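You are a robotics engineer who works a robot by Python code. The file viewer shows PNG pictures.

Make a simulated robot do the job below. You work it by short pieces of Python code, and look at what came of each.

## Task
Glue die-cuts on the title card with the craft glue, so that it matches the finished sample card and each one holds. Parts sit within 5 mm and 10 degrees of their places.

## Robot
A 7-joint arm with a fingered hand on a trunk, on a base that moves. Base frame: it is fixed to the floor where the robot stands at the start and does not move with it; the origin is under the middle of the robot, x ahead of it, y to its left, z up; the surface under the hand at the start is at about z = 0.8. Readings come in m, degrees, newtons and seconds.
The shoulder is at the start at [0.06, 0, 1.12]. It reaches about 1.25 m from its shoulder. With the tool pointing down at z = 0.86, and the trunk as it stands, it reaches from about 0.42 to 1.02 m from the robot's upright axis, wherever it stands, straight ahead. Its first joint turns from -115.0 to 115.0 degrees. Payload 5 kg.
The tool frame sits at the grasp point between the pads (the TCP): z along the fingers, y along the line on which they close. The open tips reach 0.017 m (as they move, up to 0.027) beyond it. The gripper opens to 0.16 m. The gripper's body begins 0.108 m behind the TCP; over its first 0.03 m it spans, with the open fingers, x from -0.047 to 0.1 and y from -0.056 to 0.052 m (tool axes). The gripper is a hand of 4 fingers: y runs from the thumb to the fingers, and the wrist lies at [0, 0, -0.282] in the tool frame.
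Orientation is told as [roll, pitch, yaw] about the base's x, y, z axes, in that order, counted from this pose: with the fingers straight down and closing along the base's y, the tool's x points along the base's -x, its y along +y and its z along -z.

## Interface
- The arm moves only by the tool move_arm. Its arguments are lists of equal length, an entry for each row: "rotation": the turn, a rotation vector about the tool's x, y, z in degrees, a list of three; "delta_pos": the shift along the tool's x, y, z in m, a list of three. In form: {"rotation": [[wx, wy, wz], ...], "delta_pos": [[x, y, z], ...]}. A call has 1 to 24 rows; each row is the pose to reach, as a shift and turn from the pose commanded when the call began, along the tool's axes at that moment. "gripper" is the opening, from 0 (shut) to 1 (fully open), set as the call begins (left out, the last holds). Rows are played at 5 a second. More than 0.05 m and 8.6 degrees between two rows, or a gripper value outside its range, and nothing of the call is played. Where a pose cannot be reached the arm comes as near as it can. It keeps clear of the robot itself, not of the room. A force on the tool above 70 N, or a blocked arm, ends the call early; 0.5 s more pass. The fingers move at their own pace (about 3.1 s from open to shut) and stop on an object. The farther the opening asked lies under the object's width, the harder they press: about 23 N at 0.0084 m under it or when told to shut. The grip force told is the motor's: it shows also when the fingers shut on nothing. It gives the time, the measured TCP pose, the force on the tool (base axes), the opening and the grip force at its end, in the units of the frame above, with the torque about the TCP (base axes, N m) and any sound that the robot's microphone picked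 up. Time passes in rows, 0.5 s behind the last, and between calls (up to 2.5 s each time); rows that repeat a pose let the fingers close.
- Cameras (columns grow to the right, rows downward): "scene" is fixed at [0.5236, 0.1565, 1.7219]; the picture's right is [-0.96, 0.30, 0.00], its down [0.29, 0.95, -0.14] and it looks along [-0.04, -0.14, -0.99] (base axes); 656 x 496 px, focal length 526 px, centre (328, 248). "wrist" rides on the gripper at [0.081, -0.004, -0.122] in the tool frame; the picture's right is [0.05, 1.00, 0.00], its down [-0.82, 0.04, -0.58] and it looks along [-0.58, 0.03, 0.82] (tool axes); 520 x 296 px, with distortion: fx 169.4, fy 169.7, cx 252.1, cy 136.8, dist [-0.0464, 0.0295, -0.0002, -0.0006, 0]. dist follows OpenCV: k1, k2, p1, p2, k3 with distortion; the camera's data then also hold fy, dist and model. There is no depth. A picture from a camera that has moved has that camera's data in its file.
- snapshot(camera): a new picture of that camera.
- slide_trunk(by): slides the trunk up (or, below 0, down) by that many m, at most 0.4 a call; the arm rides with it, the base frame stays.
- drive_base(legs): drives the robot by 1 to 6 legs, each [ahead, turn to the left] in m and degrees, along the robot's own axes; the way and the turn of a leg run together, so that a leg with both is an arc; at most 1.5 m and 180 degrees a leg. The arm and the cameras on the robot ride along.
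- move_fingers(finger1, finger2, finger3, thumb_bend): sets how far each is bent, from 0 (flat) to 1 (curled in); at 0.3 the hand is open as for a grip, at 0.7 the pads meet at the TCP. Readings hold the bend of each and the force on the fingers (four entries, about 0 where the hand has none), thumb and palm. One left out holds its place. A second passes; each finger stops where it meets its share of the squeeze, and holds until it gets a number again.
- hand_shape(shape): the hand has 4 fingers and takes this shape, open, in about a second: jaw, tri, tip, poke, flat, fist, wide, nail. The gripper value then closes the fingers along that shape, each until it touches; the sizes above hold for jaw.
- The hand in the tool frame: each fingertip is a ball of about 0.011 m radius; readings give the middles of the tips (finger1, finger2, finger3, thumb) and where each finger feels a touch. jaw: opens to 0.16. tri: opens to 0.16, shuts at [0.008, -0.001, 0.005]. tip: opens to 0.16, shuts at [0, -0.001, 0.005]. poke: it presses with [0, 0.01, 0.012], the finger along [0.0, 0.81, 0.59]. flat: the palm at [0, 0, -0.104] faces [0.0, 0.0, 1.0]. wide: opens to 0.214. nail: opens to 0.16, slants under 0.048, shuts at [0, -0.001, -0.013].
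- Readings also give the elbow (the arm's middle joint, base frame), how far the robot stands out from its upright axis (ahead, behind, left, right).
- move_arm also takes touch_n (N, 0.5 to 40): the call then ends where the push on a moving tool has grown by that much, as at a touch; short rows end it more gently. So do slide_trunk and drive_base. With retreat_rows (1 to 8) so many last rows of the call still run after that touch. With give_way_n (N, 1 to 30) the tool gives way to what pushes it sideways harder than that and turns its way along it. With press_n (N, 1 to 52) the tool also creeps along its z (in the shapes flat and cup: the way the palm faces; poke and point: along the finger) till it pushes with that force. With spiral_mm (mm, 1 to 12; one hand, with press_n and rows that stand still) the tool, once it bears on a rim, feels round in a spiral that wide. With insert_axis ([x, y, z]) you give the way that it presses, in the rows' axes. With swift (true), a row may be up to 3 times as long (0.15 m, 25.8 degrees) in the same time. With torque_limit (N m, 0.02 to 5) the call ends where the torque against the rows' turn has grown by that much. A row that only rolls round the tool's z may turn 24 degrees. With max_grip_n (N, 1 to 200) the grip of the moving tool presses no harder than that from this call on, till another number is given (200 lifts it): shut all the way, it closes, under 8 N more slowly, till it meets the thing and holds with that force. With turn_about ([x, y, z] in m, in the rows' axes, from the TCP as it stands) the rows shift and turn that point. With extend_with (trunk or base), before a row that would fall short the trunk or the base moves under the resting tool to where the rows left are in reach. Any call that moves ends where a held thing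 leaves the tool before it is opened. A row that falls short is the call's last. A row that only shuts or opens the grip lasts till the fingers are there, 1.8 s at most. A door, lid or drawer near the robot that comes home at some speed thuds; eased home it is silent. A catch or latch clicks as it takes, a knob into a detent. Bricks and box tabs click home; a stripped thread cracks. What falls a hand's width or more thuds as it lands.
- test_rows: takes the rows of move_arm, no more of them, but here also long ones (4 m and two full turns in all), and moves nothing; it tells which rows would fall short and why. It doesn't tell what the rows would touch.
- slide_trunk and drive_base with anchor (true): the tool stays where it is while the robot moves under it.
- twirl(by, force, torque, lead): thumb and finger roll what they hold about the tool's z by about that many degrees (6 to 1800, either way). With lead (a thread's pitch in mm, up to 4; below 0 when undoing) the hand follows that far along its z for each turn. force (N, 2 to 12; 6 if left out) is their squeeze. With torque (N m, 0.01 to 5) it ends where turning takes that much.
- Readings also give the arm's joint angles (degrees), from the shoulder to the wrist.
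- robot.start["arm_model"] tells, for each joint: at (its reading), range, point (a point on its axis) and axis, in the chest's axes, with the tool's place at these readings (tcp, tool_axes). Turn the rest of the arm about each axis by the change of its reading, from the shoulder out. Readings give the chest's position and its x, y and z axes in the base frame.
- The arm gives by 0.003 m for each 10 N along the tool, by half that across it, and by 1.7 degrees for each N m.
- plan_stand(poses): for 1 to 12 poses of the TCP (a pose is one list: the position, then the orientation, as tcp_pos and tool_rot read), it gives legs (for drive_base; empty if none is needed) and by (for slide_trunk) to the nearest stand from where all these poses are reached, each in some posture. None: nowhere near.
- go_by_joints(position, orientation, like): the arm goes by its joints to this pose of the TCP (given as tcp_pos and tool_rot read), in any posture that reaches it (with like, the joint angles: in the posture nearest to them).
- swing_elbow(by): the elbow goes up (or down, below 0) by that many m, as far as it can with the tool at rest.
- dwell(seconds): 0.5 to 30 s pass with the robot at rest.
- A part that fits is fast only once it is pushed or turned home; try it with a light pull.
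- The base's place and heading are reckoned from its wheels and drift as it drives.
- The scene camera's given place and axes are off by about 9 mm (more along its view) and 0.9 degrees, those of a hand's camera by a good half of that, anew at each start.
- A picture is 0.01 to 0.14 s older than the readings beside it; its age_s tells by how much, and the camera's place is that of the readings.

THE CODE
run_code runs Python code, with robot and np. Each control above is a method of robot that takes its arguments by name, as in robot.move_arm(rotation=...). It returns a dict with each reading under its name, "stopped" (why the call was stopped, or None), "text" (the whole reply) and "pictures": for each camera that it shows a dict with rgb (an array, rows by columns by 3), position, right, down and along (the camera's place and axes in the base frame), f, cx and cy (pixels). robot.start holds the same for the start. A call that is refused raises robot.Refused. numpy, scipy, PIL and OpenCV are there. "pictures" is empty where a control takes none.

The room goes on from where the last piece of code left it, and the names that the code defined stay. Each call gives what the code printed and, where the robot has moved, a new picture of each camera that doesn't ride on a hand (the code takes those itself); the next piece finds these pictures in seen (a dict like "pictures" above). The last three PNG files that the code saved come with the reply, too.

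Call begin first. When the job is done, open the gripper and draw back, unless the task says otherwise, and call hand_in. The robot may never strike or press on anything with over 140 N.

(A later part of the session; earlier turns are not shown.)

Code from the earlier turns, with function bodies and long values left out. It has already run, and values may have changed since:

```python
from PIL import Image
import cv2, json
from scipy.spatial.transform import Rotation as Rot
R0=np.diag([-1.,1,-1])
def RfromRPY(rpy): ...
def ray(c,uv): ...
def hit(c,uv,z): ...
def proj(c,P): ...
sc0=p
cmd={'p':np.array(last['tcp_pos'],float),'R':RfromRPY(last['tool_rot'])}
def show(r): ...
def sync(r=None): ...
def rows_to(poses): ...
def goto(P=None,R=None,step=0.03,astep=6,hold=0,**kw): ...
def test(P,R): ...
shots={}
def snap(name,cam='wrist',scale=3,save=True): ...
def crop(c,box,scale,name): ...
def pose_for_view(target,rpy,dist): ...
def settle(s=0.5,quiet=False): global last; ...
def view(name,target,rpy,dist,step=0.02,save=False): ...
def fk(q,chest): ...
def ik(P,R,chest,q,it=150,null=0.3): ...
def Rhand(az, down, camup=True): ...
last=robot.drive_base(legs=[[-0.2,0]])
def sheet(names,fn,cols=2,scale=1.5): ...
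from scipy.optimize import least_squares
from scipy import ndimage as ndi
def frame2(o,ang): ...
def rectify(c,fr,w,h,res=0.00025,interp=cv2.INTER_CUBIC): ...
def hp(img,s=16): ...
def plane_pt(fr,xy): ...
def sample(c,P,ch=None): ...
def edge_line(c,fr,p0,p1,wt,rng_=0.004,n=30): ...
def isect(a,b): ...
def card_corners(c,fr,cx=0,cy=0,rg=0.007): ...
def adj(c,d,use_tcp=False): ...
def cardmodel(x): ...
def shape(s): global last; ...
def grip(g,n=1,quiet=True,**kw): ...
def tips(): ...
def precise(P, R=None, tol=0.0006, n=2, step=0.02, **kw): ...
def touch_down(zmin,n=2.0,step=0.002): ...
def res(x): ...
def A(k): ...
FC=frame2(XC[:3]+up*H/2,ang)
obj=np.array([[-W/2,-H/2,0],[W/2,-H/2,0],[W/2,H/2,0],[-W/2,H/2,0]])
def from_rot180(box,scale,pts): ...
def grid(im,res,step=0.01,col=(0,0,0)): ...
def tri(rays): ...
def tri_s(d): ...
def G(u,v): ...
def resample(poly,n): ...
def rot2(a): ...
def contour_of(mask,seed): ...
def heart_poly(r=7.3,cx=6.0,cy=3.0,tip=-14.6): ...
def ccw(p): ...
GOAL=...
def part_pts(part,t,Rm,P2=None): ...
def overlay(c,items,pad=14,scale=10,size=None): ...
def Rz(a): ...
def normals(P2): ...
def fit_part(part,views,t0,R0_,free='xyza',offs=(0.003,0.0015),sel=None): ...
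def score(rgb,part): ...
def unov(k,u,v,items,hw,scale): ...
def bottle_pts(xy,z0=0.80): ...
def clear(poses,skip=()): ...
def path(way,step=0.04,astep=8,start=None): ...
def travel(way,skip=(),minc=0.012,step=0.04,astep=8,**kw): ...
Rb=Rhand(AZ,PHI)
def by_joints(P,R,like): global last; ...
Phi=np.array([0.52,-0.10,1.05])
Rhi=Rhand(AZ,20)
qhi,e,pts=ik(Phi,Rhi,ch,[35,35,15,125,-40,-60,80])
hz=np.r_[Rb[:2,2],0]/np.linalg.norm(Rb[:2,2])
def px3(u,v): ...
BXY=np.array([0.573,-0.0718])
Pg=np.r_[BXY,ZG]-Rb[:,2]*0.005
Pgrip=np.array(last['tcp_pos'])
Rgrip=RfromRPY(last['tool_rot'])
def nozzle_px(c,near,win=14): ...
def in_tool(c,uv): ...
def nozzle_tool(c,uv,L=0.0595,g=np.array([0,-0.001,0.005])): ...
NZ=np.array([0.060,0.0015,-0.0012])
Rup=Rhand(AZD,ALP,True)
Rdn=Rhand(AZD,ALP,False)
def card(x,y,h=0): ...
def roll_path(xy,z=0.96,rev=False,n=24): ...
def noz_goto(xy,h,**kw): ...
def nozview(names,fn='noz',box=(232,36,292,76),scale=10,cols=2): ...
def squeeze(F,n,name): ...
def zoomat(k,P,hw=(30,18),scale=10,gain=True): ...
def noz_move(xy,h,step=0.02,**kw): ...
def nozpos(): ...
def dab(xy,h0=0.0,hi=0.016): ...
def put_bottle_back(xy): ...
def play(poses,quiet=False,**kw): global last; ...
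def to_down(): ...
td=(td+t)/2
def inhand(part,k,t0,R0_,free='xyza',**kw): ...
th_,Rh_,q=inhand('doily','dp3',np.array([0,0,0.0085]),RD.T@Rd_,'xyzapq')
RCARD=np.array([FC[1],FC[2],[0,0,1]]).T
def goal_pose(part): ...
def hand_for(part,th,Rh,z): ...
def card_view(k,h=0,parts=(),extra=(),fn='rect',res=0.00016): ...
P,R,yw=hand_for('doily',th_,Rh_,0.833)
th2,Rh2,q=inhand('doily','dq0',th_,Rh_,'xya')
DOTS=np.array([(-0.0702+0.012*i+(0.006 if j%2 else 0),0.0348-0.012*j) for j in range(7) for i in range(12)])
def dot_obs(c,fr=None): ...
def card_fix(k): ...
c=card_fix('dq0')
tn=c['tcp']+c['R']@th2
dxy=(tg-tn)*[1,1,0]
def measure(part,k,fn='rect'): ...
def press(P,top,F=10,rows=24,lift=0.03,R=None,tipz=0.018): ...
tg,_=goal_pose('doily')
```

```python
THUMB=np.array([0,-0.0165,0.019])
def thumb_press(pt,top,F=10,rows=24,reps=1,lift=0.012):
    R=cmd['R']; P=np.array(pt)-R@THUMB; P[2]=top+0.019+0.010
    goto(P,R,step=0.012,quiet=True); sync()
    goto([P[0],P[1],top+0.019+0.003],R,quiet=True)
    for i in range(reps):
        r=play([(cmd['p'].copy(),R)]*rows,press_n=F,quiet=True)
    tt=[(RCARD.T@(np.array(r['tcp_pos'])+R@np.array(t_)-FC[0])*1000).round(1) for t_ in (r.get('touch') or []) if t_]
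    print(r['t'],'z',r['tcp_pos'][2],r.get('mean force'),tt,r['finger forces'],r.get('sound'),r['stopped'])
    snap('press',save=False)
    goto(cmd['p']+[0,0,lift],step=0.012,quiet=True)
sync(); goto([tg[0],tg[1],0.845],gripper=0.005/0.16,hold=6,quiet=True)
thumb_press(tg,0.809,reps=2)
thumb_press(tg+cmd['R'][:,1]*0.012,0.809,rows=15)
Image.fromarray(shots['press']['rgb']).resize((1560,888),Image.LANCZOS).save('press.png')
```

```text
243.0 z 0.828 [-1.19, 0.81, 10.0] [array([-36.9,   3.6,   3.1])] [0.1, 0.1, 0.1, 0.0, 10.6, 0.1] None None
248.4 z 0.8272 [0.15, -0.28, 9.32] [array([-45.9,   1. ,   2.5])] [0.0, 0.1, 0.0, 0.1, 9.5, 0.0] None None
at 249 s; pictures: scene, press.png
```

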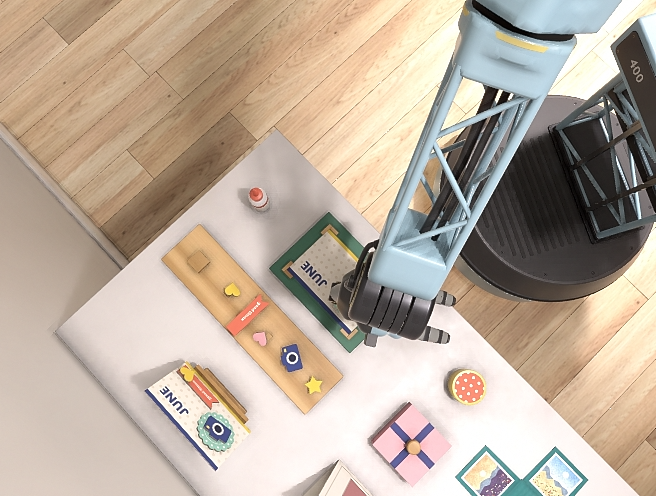

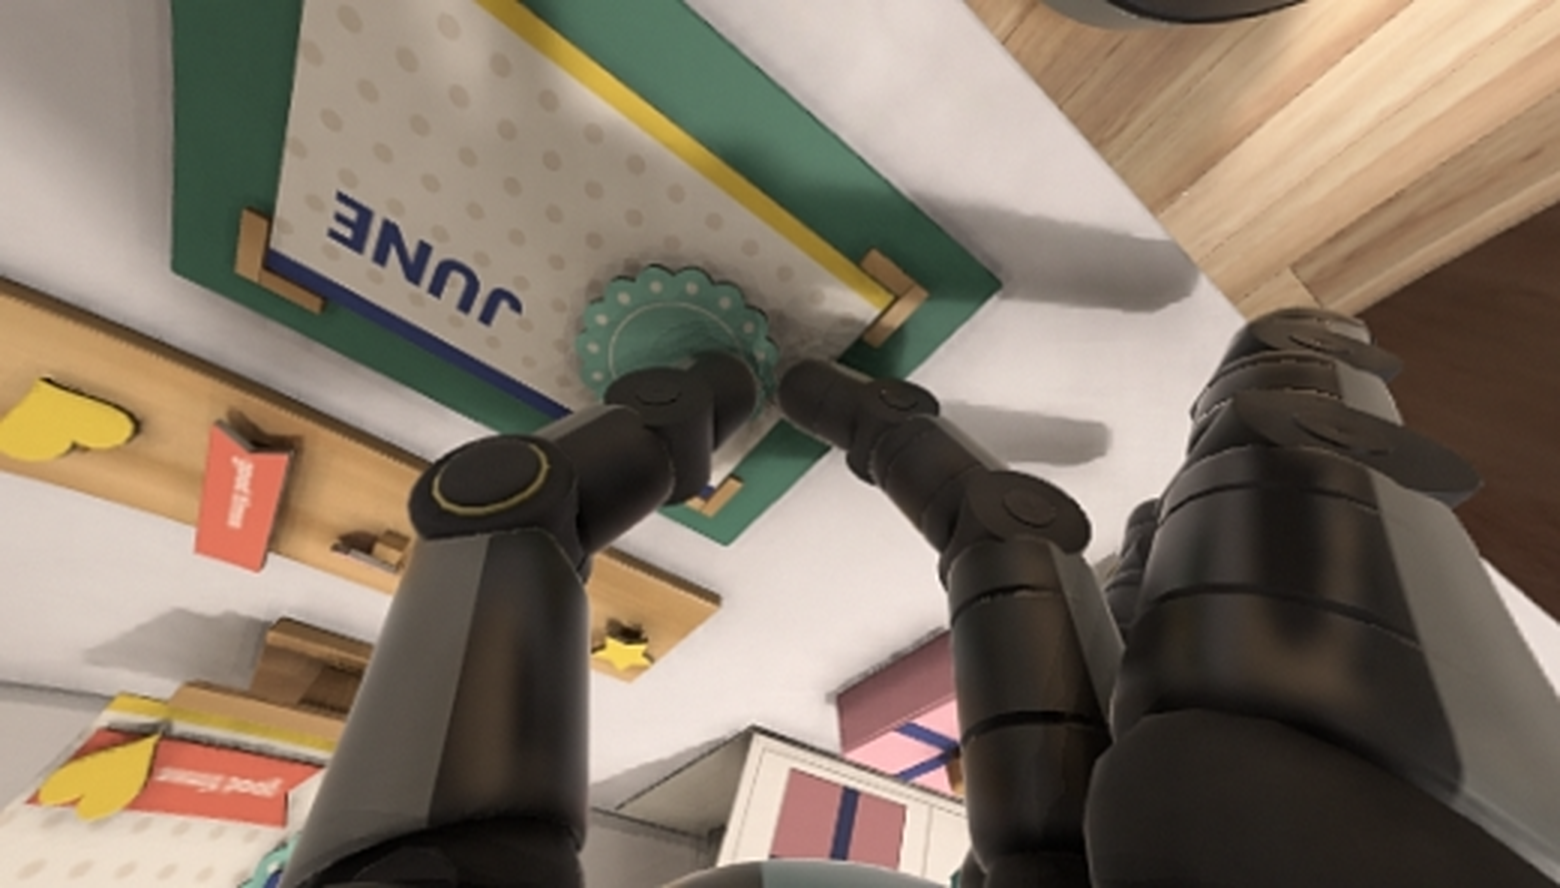

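```python
goto(cmd['p']+[0,0,0.02],quiet=True)
shape('nail'); grip(0.03/0.16,3); print(last['fingertips'])
RT=RfromRPY([0,0,60])@Rot.from_euler('x',-8,degrees=True).as_matrix()
tb=np.array(last['fingertips'][3]); print('thumb, finger z',(RT@tb)[2],(RT@np.array(last['fingertips'][1]))[2])
ydir=RfromRPY([0,0,60])[:,1]
ctr=tg-ydir*(0.032+0.016); ctr[2]=0.806+0.0135+0.008
precise(ctr-RT@tb,RT,n=1)
r=touch_down(cmd['p'][2]-0.012,n=1.8); print(r.get('touch'))
goto(cmd['p']+[0,0,0.0010],quiet=True,hold=1); show(last)
snap('ht0',save=False)
p0=np.array(last['tcp_pos']); ff=[]
for i in range(12):
    goto(cmd['p']+ydir*0.001,quiet=True)
    tbw=np.array(last['tcp_pos'])+RT@np.array(last['fingertips'][3])
    print(i+1,round((tg-tbw)@ydir*1000,1),last['finger forces'][4],last['wrist_force'],last.get('touch'))
    if last['finger forces'][4]>1.5: break
snap('ht1',save=False)
goto(cmd['p']-ydir*0.004,quiet=True); goto(cmd['p']+[0,0,0.035],quiet=True)
goto([tg[0],tg[1],0.86],[0,0,60],gripper=0.09/0.16,hold=5,quiet=True)
snap('dq5',save=False); measure('doily','dq5');
ims=[zoomat(k,tg-ydir*0.032,hw=(40,25),scale=8) for k in ['ht0','ht1']]
Image.fromarray(np.hstack(ims)).save('noz.png')
```

```text
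[[0.0302, 0.1249, -0.0156], [-0.0001, 0.0256, -0.0121], [-0.0301, 0.1241, -0.014], [0.0, -0.0283, -0.0128]]
thumb, finger z 0.008736832522722247 0.015545075016350674
t 256.1 pos [0.4891, 0.1252, 0.8185] rot [7.8, 0.1, 60.0] F [0.0, 0.8, -0.2] T [0.0, 0.05, -0.01] open 0.0301 ff 0.0 stopped None
stopped in row 6: the force on the tool changed by as much as was asked; the commanded pose now lies on the row's line, as far along as the tool got
t 257.9 pos [0.4904, 0.1241, 0.8086] rot [7.5, 0.0, 60.0] F [-0.8, 0.2, 0.6] T [-0.03, -0.04, -0.02] open 0.0296 ff 0.0 stopped stopped in row 6: the force on the tool changed by as much as was asked; the commanded pose now lies on the row's line, as far along as the tool got
[None, None, None, [0.0003, -0.0288, -0.0026]]
t 258.4 pos [0.4904, 0.1241, 0.8092] rot [7.5, 0.0, 60.0] F [-0.2, -1.4, -0.1] T [0.0, -0.01, -0.02] open 0.0295 ff 0.1 stopped None
1 47.2 2.1 [1.1, -1.3, 2.2] [None, None, None, [0.0, -0.03, -0.0005]]
card_fix 34 dots, shift [-0.2 -0.1 -0.8] median res 0.13
doily error mm [0.6 0.9] deg -0.1 q 0.52
at 262 s; pictures: scene, rect.png, noz.png
```

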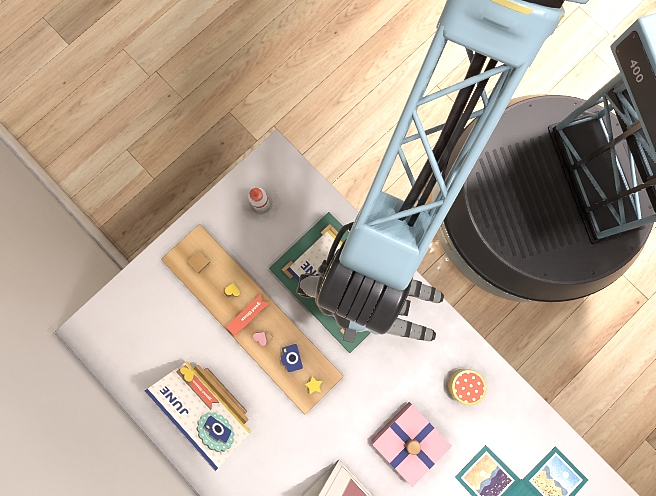

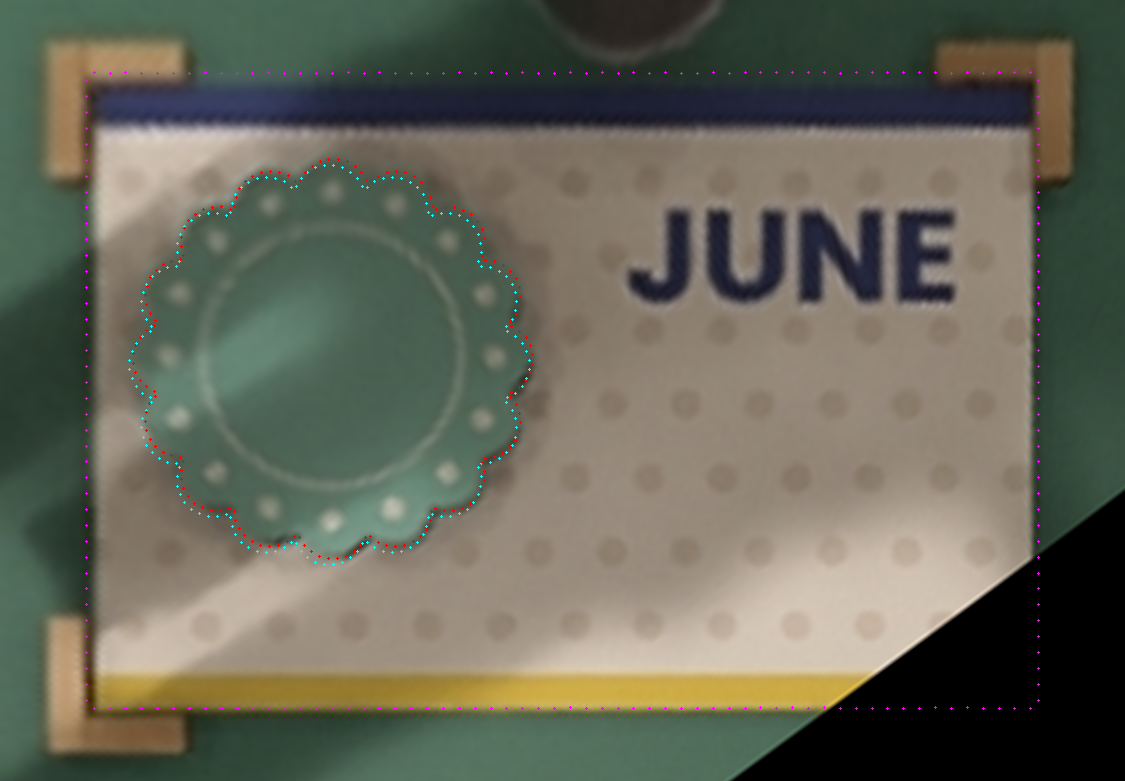

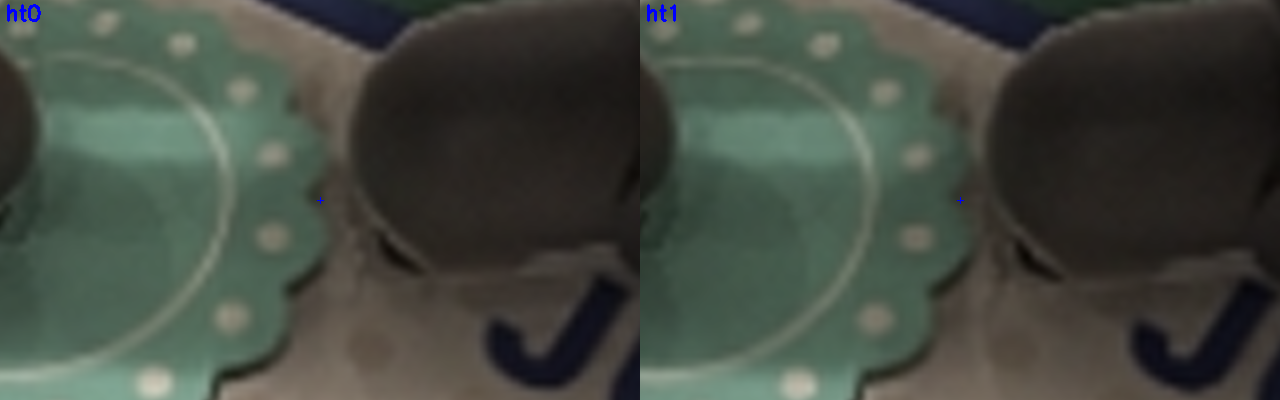

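```python
def nudge(edge_pt,yaw,base_z,lim=1.6,maxmm=9):
    RT=RfromRPY([0,0,yaw])@Rot.from_euler('x',-8,degrees=True).as_matrix()
    ydir=RfromRPY([0,0,yaw])[:,1]; tb=np.array([0,-0.0283,-0.0133])
    ctr=np.array(edge_pt)-ydir*0.0135; ctr[2]=base_z+0.0135+0.010
    goto(ctr-RT@tb+[0,0,0.012],RT,gripper=0.03/0.16,hold=5,quiet=True,step=0.02); sync()
    precise(ctr-RT@tb,RT,n=1)
    r=touch_down(cmd['p'][2]-0.014,n=1.8)
    goto(cmd['p']+[0,0,0.0016],quiet=True,hold=1)
    snap('ht0',save=False); moved=0
    for i in range(maxmm):
        goto(cmd['p']+ydir*0.001,quiet=True); moved+=1
        tbw=np.array(last['tcp_pos'])+RT@np.array(last['fingertips'][3]); tc=(last.get('touch') or [None]*4)[3]
        rel=None if tc is None else (np.array(tc)-last['fingertips'][3])*1000
        print(i+1,'gap',round((edge_pt-tbw)@ydir*1000,1),'z',last['tcp_pos'][2],'thumb N',last['finger forces'][4],'F along',round(np.array(last['mean force'] if 'mean force' in last else last['wrist_force'])@ydir,1),rel)
        if rel is not None and rel[1]<2.5: goto(cmd['p']+[0,0,0.0007],quiet=True); continue
        if last['finger forces'][4]>lim: break
    snap('ht1',save=False)
    goto(cmd['p']-ydir*0.004,quiet=True); goto(cmd['p']+[0,0,0.035],quiet=True)
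    Image.fromarray(np.hstack([zoomat(k,edge_pt,hw=(40,25),scale=8) for k in ['ht0','ht1']])).save('noz.png')
nudge(tg-ydir*0.033,60,0.806)
goto([tg[0],tg[1],0.86],[0,0,60],gripper=0.09/0.16,hold=5,quiet=True)
snap('dq5',save=False); measure('doily','dq5');
```

```text
t 264.9 pos [0.4899, 0.1236, 0.8207] rot [7.8, 0.2, 59.6] F [0.5, 1.0, -0.1] T [0.01, 0.01, -0.03] open 0.0305 ff 0.0 stopped None
stopped in row 7: the force on the tool changed by as much as was asked; the commanded pose now lies on the row's line, as far along as the tool got
t 266.9 pos [0.491, 0.1251, 0.8091] rot [7.8, 0.2, 59.6] F [-0.3, 0.1, 0.9] T [0.0, -0.01, 0.0] open 0.0306 ff 0.1 stopped stopped in row 7: the force on the tool changed by as much as was asked; the commanded pose now lies on the row's line, as far along as the tool got
1 gap 15.9 z 0.8121 thumb N 0.1 F along -0.2 None
2 gap 13.4 z 0.8117 thumb N 0.1 F along 0.5 None
3 gap 12.2 z 0.8119 thumb N 0.0 F along 0.4 None
4 gap 11.5 z 0.8126 thumb N 0.0 F along 0.2 None
5 gap 9.9 z 0.8121 thumb N 0.0 F along -0.1 None
6 gap 10.0 z 0.8127 thumb N 0.1 F along -0.3 None
7 gap 8.7 z 0.8124 thumb N 0.0 F along -0.4 None
8 gap 8.2 z 0.8114 thumb N 0.1 F along -0.6 None
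9 gap 6.2 z 0.8146 thumb N 0.0 F along -0.3 None
card_fix 33 dots, shift [-0.6  0.2 -1.3] median res 0.12
doily error mm [0.6 1. ] deg -0.4 q 0.52
at 275 s; pictures: scene, noz.png, rect.png
```

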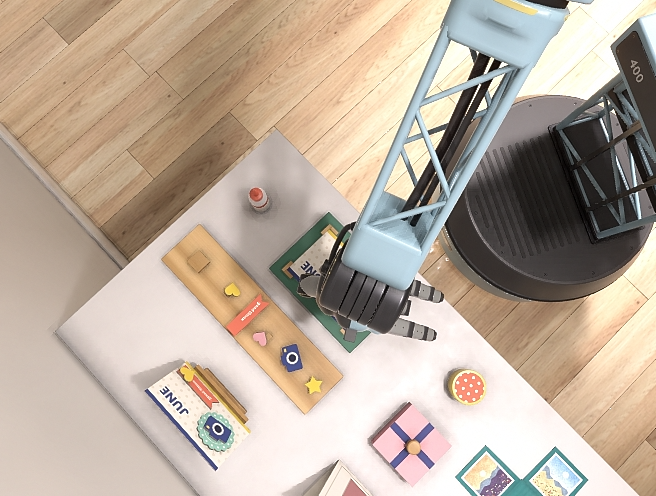

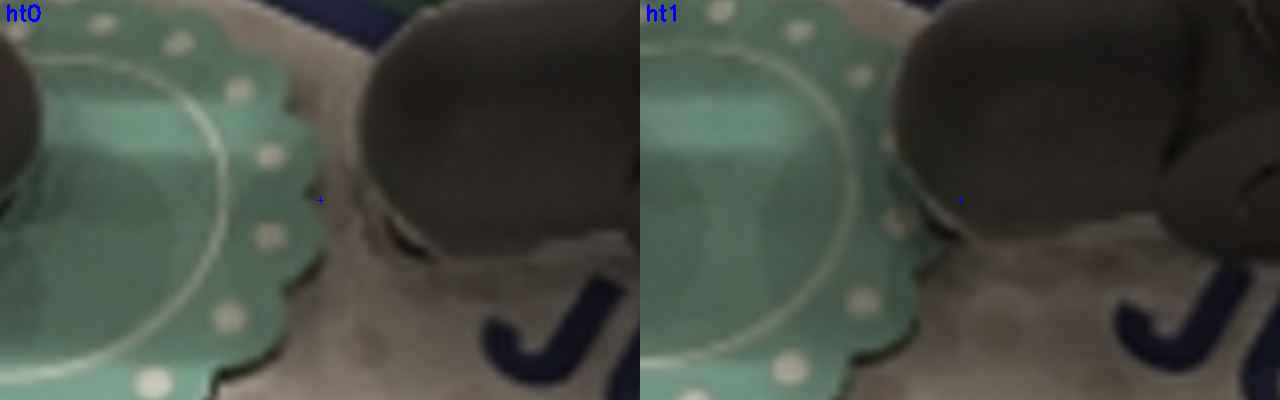

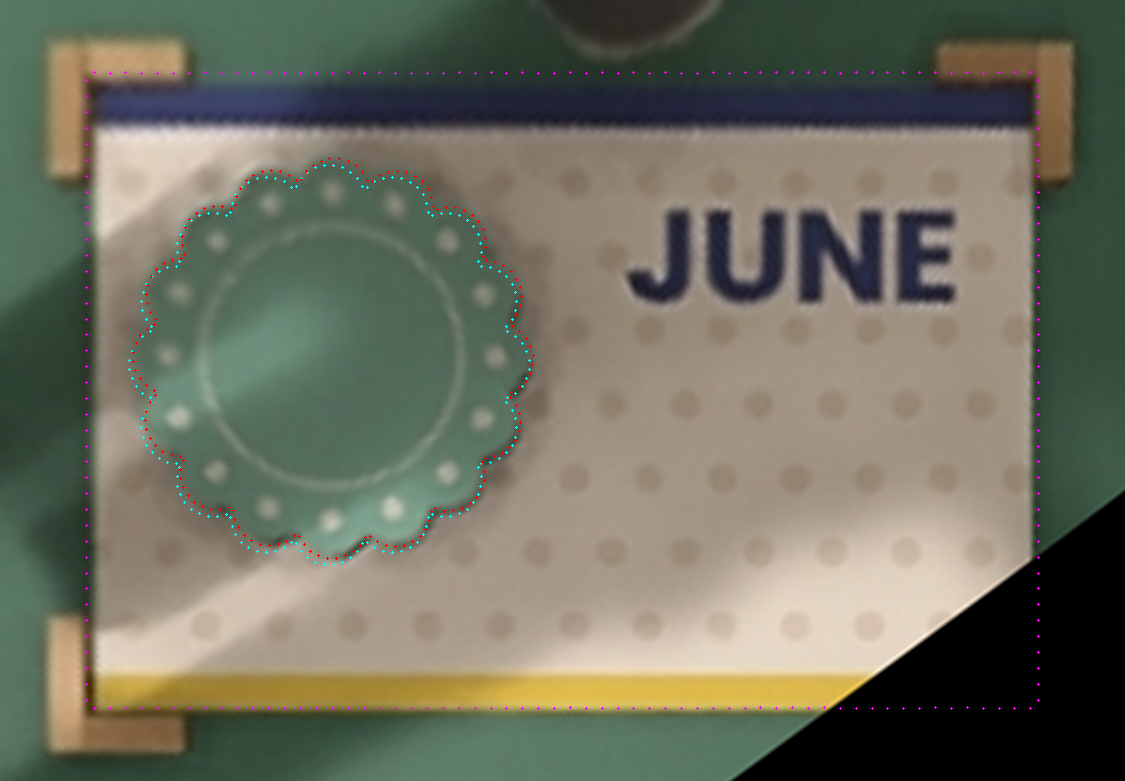

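```python
def nudge(edge_pt,yaw,base_z,lim=2.5,gap_end=4.5):
    RT=RfromRPY([0,0,yaw])@Rot.from_euler('x',-8,degrees=True).as_matrix()
    ydir=RfromRPY([0,0,yaw])[:,1]; tb=np.array([0,-0.0283,-0.0133])
    ctr=np.array(edge_pt)-ydir*0.0135; ctr[2]=base_z+0.0135+0.007
    goto(ctr-RT@tb+[0,0,0.012],RT,gripper=0.03/0.16,hold=5,quiet=True,step=0.02); sync()
    goto(ctr-RT@tb,RT,quiet=True)
    r=touch_down(cmd['p'][2]-0.012,n=1.8)
    snap('ht0',save=False)
    for i in range(10):
        goto(cmd['p']+ydir*0.0013,quiet=True,press_n=1,hold=1)
        tbw=np.array(last['tcp_pos'])+RT@np.array(last['fingertips'][3]); tc=(last.get('touch') or [None]*4)[3]
        rel=None if tc is None else ((np.array(tc)-last['fingertips'][3])*1000).round(1)
        gap=(edge_pt-tbw)@ydir*1000; fa=np.array(last['mean force'] if 'mean force' in last else last['wrist_force'])@ydir
        print(i+1,'gap',round(gap,1),'z',last['tcp_pos'][2],'thumb N',last['finger forces'][4],'F along',round(fa,1),rel)
        if last['finger forces'][4]>lim or gap<gap_end: break
    snap('ht1',save=False)
    goto(cmd['p']-ydir*0.003+[0,0,0.002],quiet=True); goto(cmd['p']+[0,0,0.035],quiet=True)
    Image.fromarray(np.hstack([zoomat(k,edge_pt,hw=(40,25),scale=8) for k in ['ht0','ht1']])).save('noz.png')
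nudge(tg-ydir*0.033,60,0.806)
goto([tg[0],tg[1],0.86],[0,0,60],gripper=0.09/0.16,hold=5,quiet=True)
snap('dq5',save=False); measure('doily','dq5');
```

```text
stopped in row 6: the force on the tool changed by as much as was asked; the commanded pose now lies on the row's line, as far along as the tool got
t 279.1 pos [0.4893, 0.1221, 0.8091] rot [8.0, -0.1, 60.2] F [-0.2, 0.0, 1.3] T [-0.03, -0.01, 0.01] open 0.03 ff 0.0 stopped stopped in row 6: the force on the tool changed by as much as was asked; the commanded pose now lies on the row's line, as far along as the tool got
1 gap 12.3 z 0.8096 thumb N 0.6 F along -0.2 [-0.2 -2.4 12.6]
2 gap 12.1 z 0.8097 thumb N 0.7 F along 0.3 [-0.6 -2.1 13.3]
3 gap 9.9 z 0.8098 thumb N 1.9 F along -1.3 [-0.2 -0.2 12.5]
4 gap 10.4 z 0.8103 thumb N 2.4 F along -1.7 [-1.6  4.2 11.8]
5 gap 8.0 z 0.8088 thumb N 3.0 F along -2.8 [-2.8  5.9 12.8]
card_fix 33 dots, shift [ 1.2  0.  -1.4] median res 0.1
doily error mm [0.5 1. ] deg -0.3 q 0.51
at 285 s; pictures: scene, noz.png, rect.png
```

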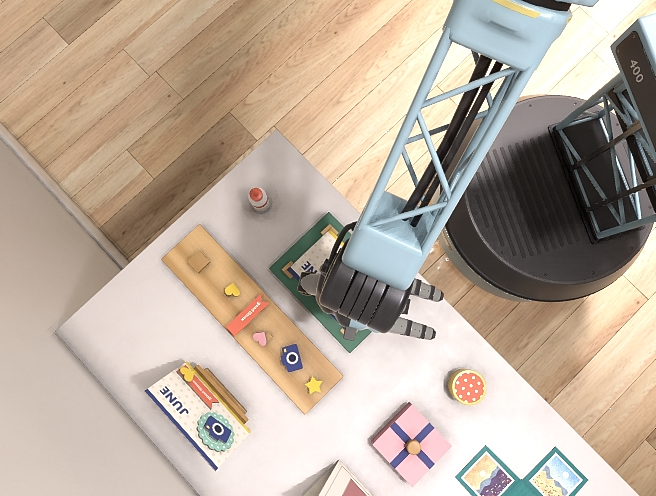

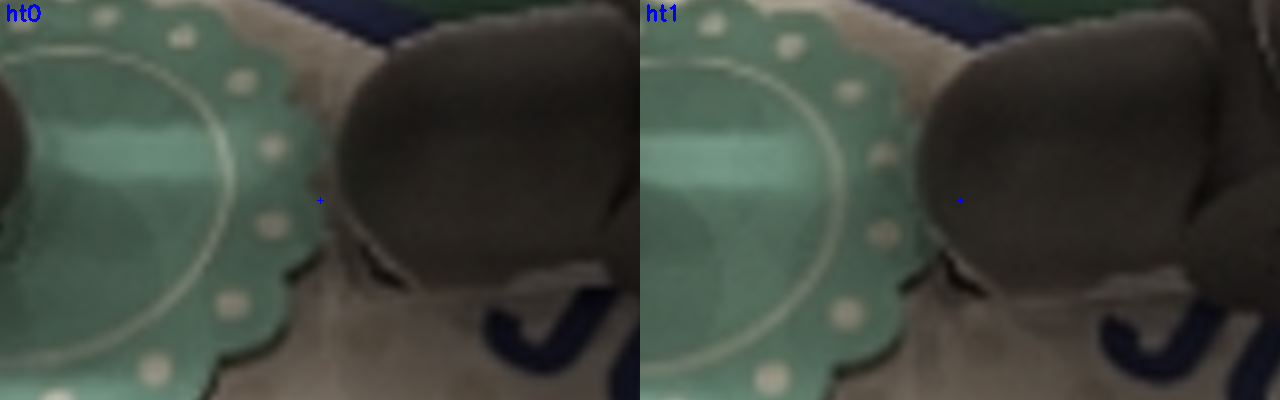

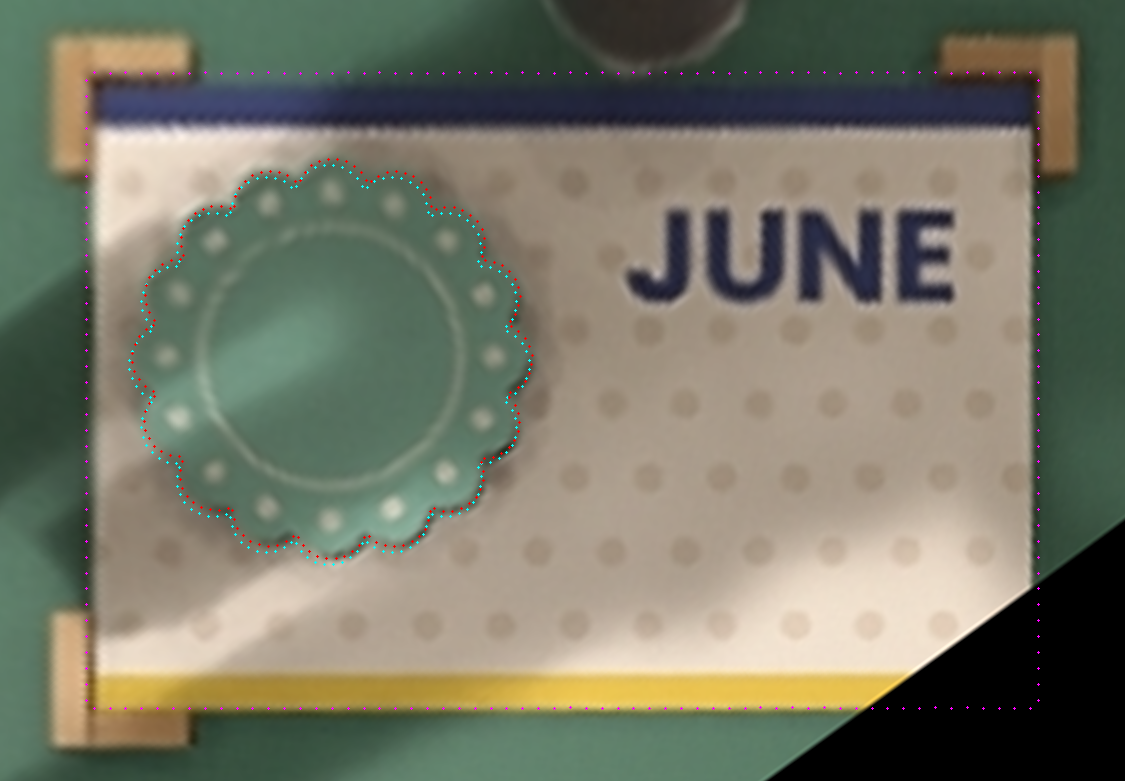

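```python
print('earlier miss, in tool axes:',np.degrees(Rot.from_matrix(Rb.T@RfromRPY([61.1,41.7,-75.1])).as_rotvec()).round())
def find_tip(c,near,w=14):
    a=c['rgb'].astype(float); u0,v0=int(near[0]),int(near[1])
    sub=a[max(0,v0-w):v0+w,u0-w:u0+w]; red=(sub[...,0]-sub[...,1])/(sub[...,0]+10)
    up_=cv2.resize(red,None,fx=8,fy=8,interpolation=cv2.INTER_CUBIC)
    lab,n=ndi.label(up_>0.2); i=lab[-4][lab[-4]>0]; i=np.bincount(i).argmax()
    vs,us=np.nonzero(lab==i); top=vs.min(); uu=us[vs<top+16].mean()
    return np.array([u0-w+(uu+.5)/8-.5,max(0,v0-w)+(top+.5)/8-.5])
for k in ['g5','g7','gb0','gb1','gb2']:
    c=A(k); uv=find_tip(c,proj(c,np.r_[BXY,0.905])[0]); print(k,uv,c['tcp'])
def to_level():
    travel([([cmd['p'][0],cmd['p'][1],0.98],None),([0.46,-0.10,1.07],[0,0,20])],gripper=0.06/0.16,quiet=True)
    shape('jaw')
    by_joints(Phi,Rhi,qhi)
to_level()
grip(0.06/0.16,1)
goto(Pg-hz*0.07+[0,0,0.09],Rb,step=0.03,quiet=True); sync()
goto(Pg-hz*0.045+[0,0,0.008],Rb,step=0.02,hold=2); print(last['joint angles'],last['opening'])
c=snap('g9'); c=A('g9')
uv=find_tip(c,proj(c,np.r_[BXY,0.905])[0]); print(uv)
rr_=[(A(k)['position'],ray(A(k),find_tip(A(k),proj(A(k),np.r_[BXY,0.905])[0]))[0]) for k in ['gb1','gb2','g9']]
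print(tri(rr_))
s1=snap('s1','scene',save=False)
Image.fromarray(np.hstack([cv2.resize(x['rgb'][170:225,235:290],None,fx=10,fy=10,interpolation=cv2.INTER_CUBIC) for x in (sc0,s1)])).save('ov.png')
```

```text
earlier miss, in tool axes: [ 20.  -9. -48.]
g5 [260.2016  47.4375] [ 0.5297 -0.0857  0.8483]
g7 [262.0532  57.8125] [ 0.5689 -0.0753  0.8446]
gb0 [260.6117  56.8125] [ 0.5701 -0.074   0.8449]
gb1 [257.7565  56.8125] [ 0.5701 -0.074   0.8447]
gb2 [258.4236  55.3125] [ 0.5182 -0.0918  0.8591]
t 295.6 pos [0.52, -0.1006, 1.05] rot [-0.4, 69.9, -160.4] F [0.5, -0.4, 0.7] T [0.0, -0.03, 0.01] open 0.1601 ff 0.0 stopped None
[50.1, 25.9, 28.3, 135.3, -51.9, -46.6, 99.6] [0.0471, -0.181, 1.5497]
t 301.1 pos [0.5291, -0.0915, 0.8522] rot [-0.6, 84.3, -160.7] F [-0.8, -0.7, 0.0] T [0.01, -0.03, 0.02] open 0.0603 ff 0.0 stopped None
[46.4, 62.2, 21.6, 128.1, -51.1, -74.0, 71.7] 0.0603
[255.1336  50.0625]
(array([ 0.5699, -0.0734,  0.907 ]), [np.float64(0.0011256052642259523), np.float64(0.0004195764134476919), np.float64(0.0007096802949208045)])
at 301 s; pictures: scene, g9.png, ov.png
```

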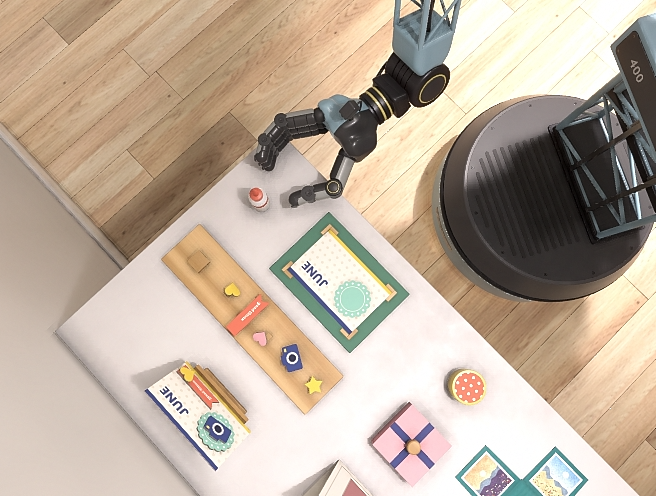

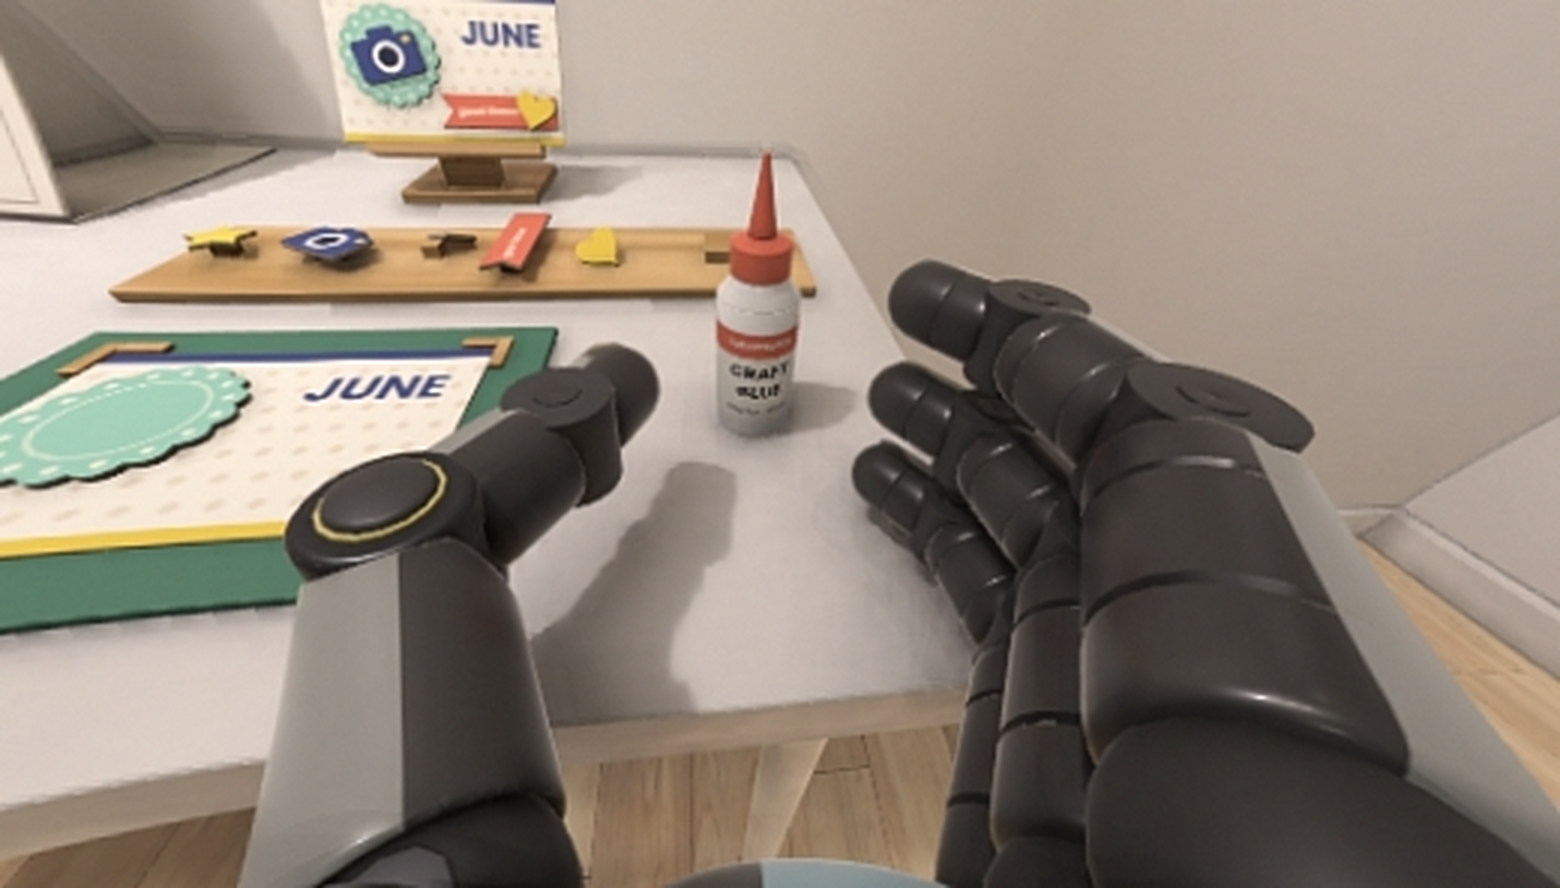

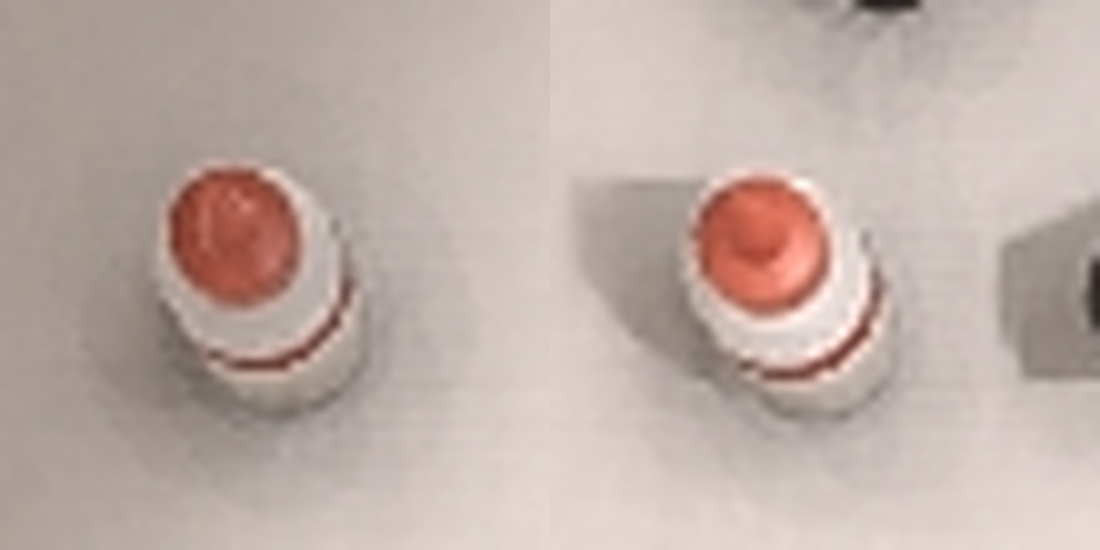

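```python
def cap_px(c):
    a=c['rgb'][175:215,240:280].astype(float); m=np.clip(((a[...,0]-a[...,1])/(a[...,0]+10)-0.2)/0.15,0,1)
    core=ndi.binary_opening(m>0.5,iterations=2); lab,n=ndi.label(core); i=np.argmax(np.bincount(lab.ravel())[1:])+1
    w=m*ndi.binary_dilation(lab==i,iterations=1); cy,cx=ndi.center_of_mass(w); return np.array([cx+240,cy+175])
BXY0=np.array([0.573,-0.0718]); cap0=hit(sc0,cap_px(sc0),0.874)
def bottle_xy():
    s=snap('s_','scene',save=False); return BXY0+(hit(sc0,cap_px(s),0.874)-cap0)[:2]
def take_bottle():
    global Pgrip,Rgrip,NZ,BXY
    BXY=bottle_xy(); c=A(snap('g_',save=False))
    uv=find_tip(c,proj(c,np.r_[BXY,0.905])[0]); o=c['position']; d=ray(c,uv)[0]
    X=o+d*((np.r_[BXY,0]-o)@hz)/(d@hz); print('scene',BXY,'wrist',X)
    assert np.linalg.norm(X[:2]-BXY)<0.004
    BXY=(BXY+X[:2])/2
    sync(); precise(np.r_[BXY,0.8455]-Rb[:,2]*0.005,Rb,step=0.012,tol=0.001,n=1)
    grip(0.0,8,max_grip_n=4); print(last['opening'],last['finger forces'],last.get('touch'))
    Pgrip=np.array(last['tcp_pos'])
    assert 0.02<last['opening']<0.031 and min(last['finger forces'][:3])>0.4
    goto(cmd['p']+[0,0,0.016],step=0.008,quiet=True); goto(cmd['p']+[0,0,0.09],step=0.03,quiet=True)
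    c=snap('g_',save=False); uv=find_tip(c,(261,57)); NZ=nozzle_tool(c,uv); print('nozzle',uv,NZ)
PROLL=np.array([0.58,0.05,0.98])
def roll(down=True):
    R_=[Rup@Rz(a) for a in np.linspace(0,-180,13)]
    if not down: R_=R_[::-1]
    travel([(PROLL,R_[0])],skip=('bottle',),step=0.035,astep=6,quiet=True); print(last['joint angles'])
    ps=[(PROLL,R) for R in R_[1:]]
    tx=robot.test_rows(**rows_to(ps))['text']; print(tx.split('\n')[0]); assert tx.startswith('every row')
    play(ps,quiet=True); print(last['t'],last['joint angles'],last['finger forces'])
take_bottle(); roll(True)
BAN=[(0.009,-0.029),(0.026,-0.029),(0.043,-0.029),(0.060,-0.029)]
travel([(card(*BAN[0],0.06)-Rdn@NZ,Rdn),(card(*BAN[0],0.02)-Rdn@NZ,Rdn)],skip=('bottle',),step=0.025); print(last['joint angles'],nozpos())
c=snap('d1'); print(find_tip(c,(261,57)))
```

```text
scene [ 0.577  -0.0714] wrist [ 0.5771 -0.0716  0.9055]
t 303.1 pos [0.5727, -0.0712, 0.8477] rot [1.9, 83.7, -157.7] F [-1.1, 0.0, 0.1] T [0.04, -0.01, 0.01] open 0.0603 ff 0.0 stopped None
0.0244 [1.2, 1.6, 1.1, 0.0, 3.8, 0.0] [[0.0299, 0.0088, 0.0035], [-0.0001, 0.0134, 0.0058], [-0.0301, 0.013, 0.0062], [0.0002, -0.0158, 0.0037]]
nozzle [256.1466  62.0625] [ 0.0576 -0.0022 -0.0012]
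[25.3, 32.4, 30.7, 132.4, -0.4, -41.6, 72.0]
every row is in reach
313.8 [-20.1, 30.4, -21.5, 132.5, -17.9, -45.6, -71.9] [0.8, 1.9, 1.0, 0.1, 3.5, 0.0]
t 315.7 pos [0.4909, 0.0858, 0.8779] rot [-0.7, -62.0, 11.0] F [0.1, -0.3, -0.9] T [0.01, -0.05, 0.02] open 0.0251 ff 3.8 stopped None
[-24.7, 42.3, -19.1, 142.0, -6.5, -65.4, -76.4] [ 0.0074 -0.03    0.0217]
[257.617   62.3125]
at 316 s; pictures: scene, d1.png
```

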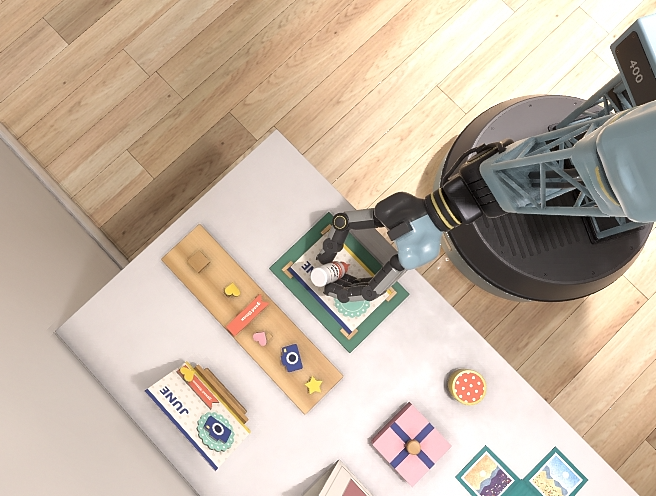

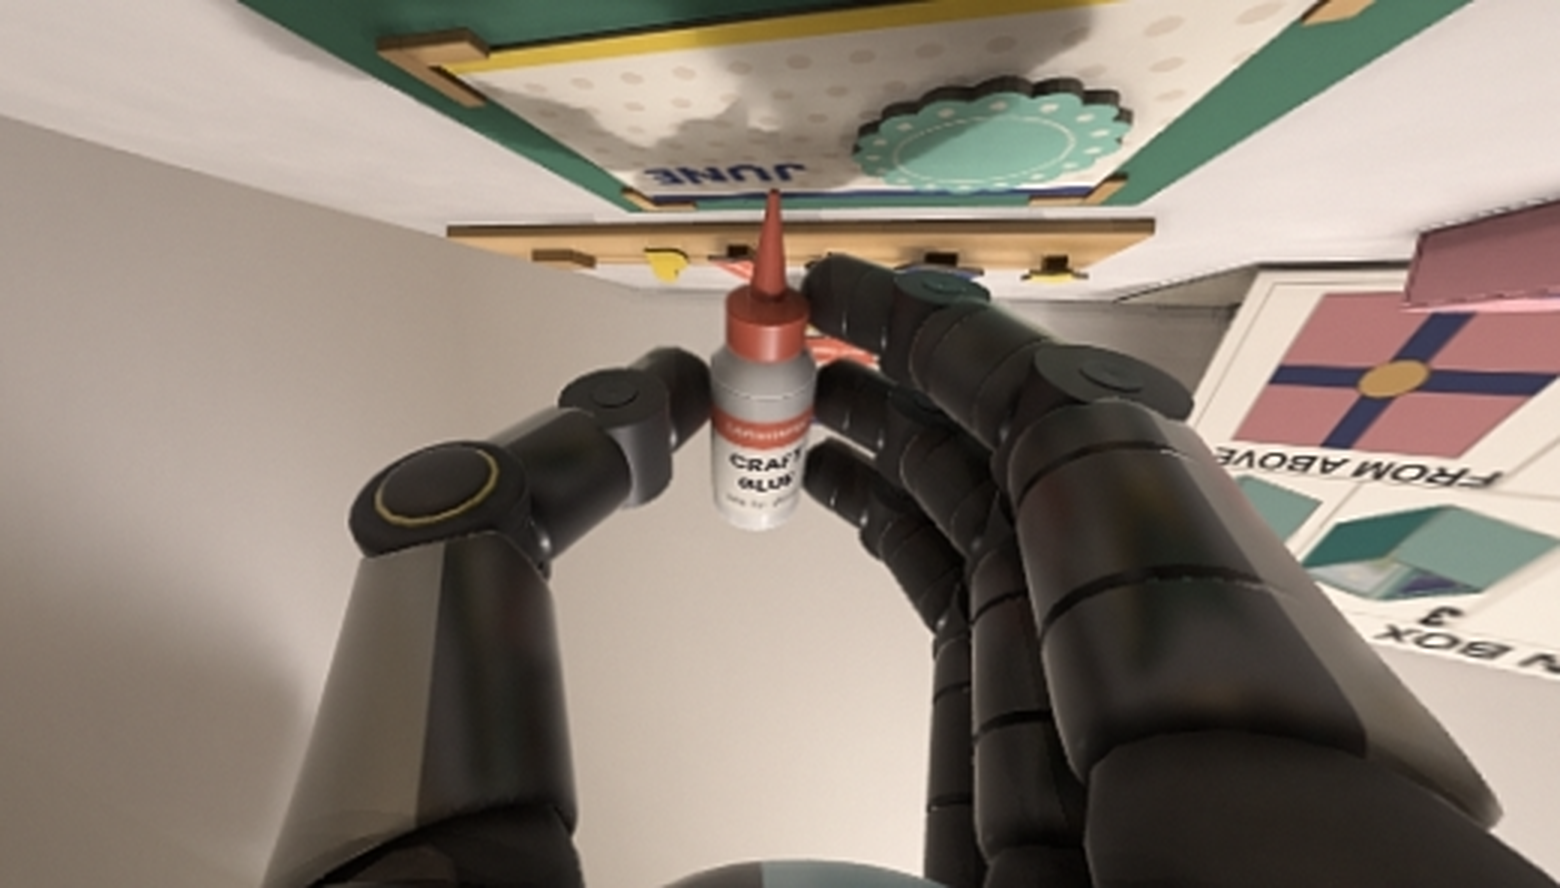

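```python
NZ=nozzle_tool(shots['d1'],find_tip(shots['d1'],(261,57))); print(NZ)
def dab(xy,h0=0.0,hi=0.014):
    noz_move(xy,h0+hi,step=0.02)
    sync(); noz_move(xy,h0+0.0022,step=0.006)
    if nozpos()[2]-h0>0.0032:
        sync(); goto(cmd['p']-[0,0,nozpos()[2]-h0-0.002],quiet=True)
    print('dab',last['t'],(nozpos()*1000).round(1),last['wrist_force'])
    c=snap('dab',save=False)
    goto(cmd['p']+[0,0,hi-0.002],step=0.02,quiet=True)
    return zoomat('dab',card(*xy,h0),hw=(40,22),scale=8)
sync()
ims=[dab(xy) for xy in BAN]
Image.fromarray(np.vstack([np.hstack(ims[:2]),np.hstack(ims[2:])])).save('noz.png')
snap('f8',save=False); card_view('f8',0.001,['banner']);
```

```text
[ 0.0575 -0.0012 -0.0012]
dab 317.2 [  7.8 -28.6   0.6] [-0.3, -0.2, -0.5]
dab 319.4 [ 27.2 -28.3   0.9] [0.0, -0.9, -0.2]
dab 321.8 [ 44.6 -29.3   2.5] [-0.6, -0.3, -0.8]
dab 323.9 [ 59.  -30.2   1.9] [-0.6, -0.3, -0.1]
at 325 s; pictures: scene, noz.png, rect.png
```

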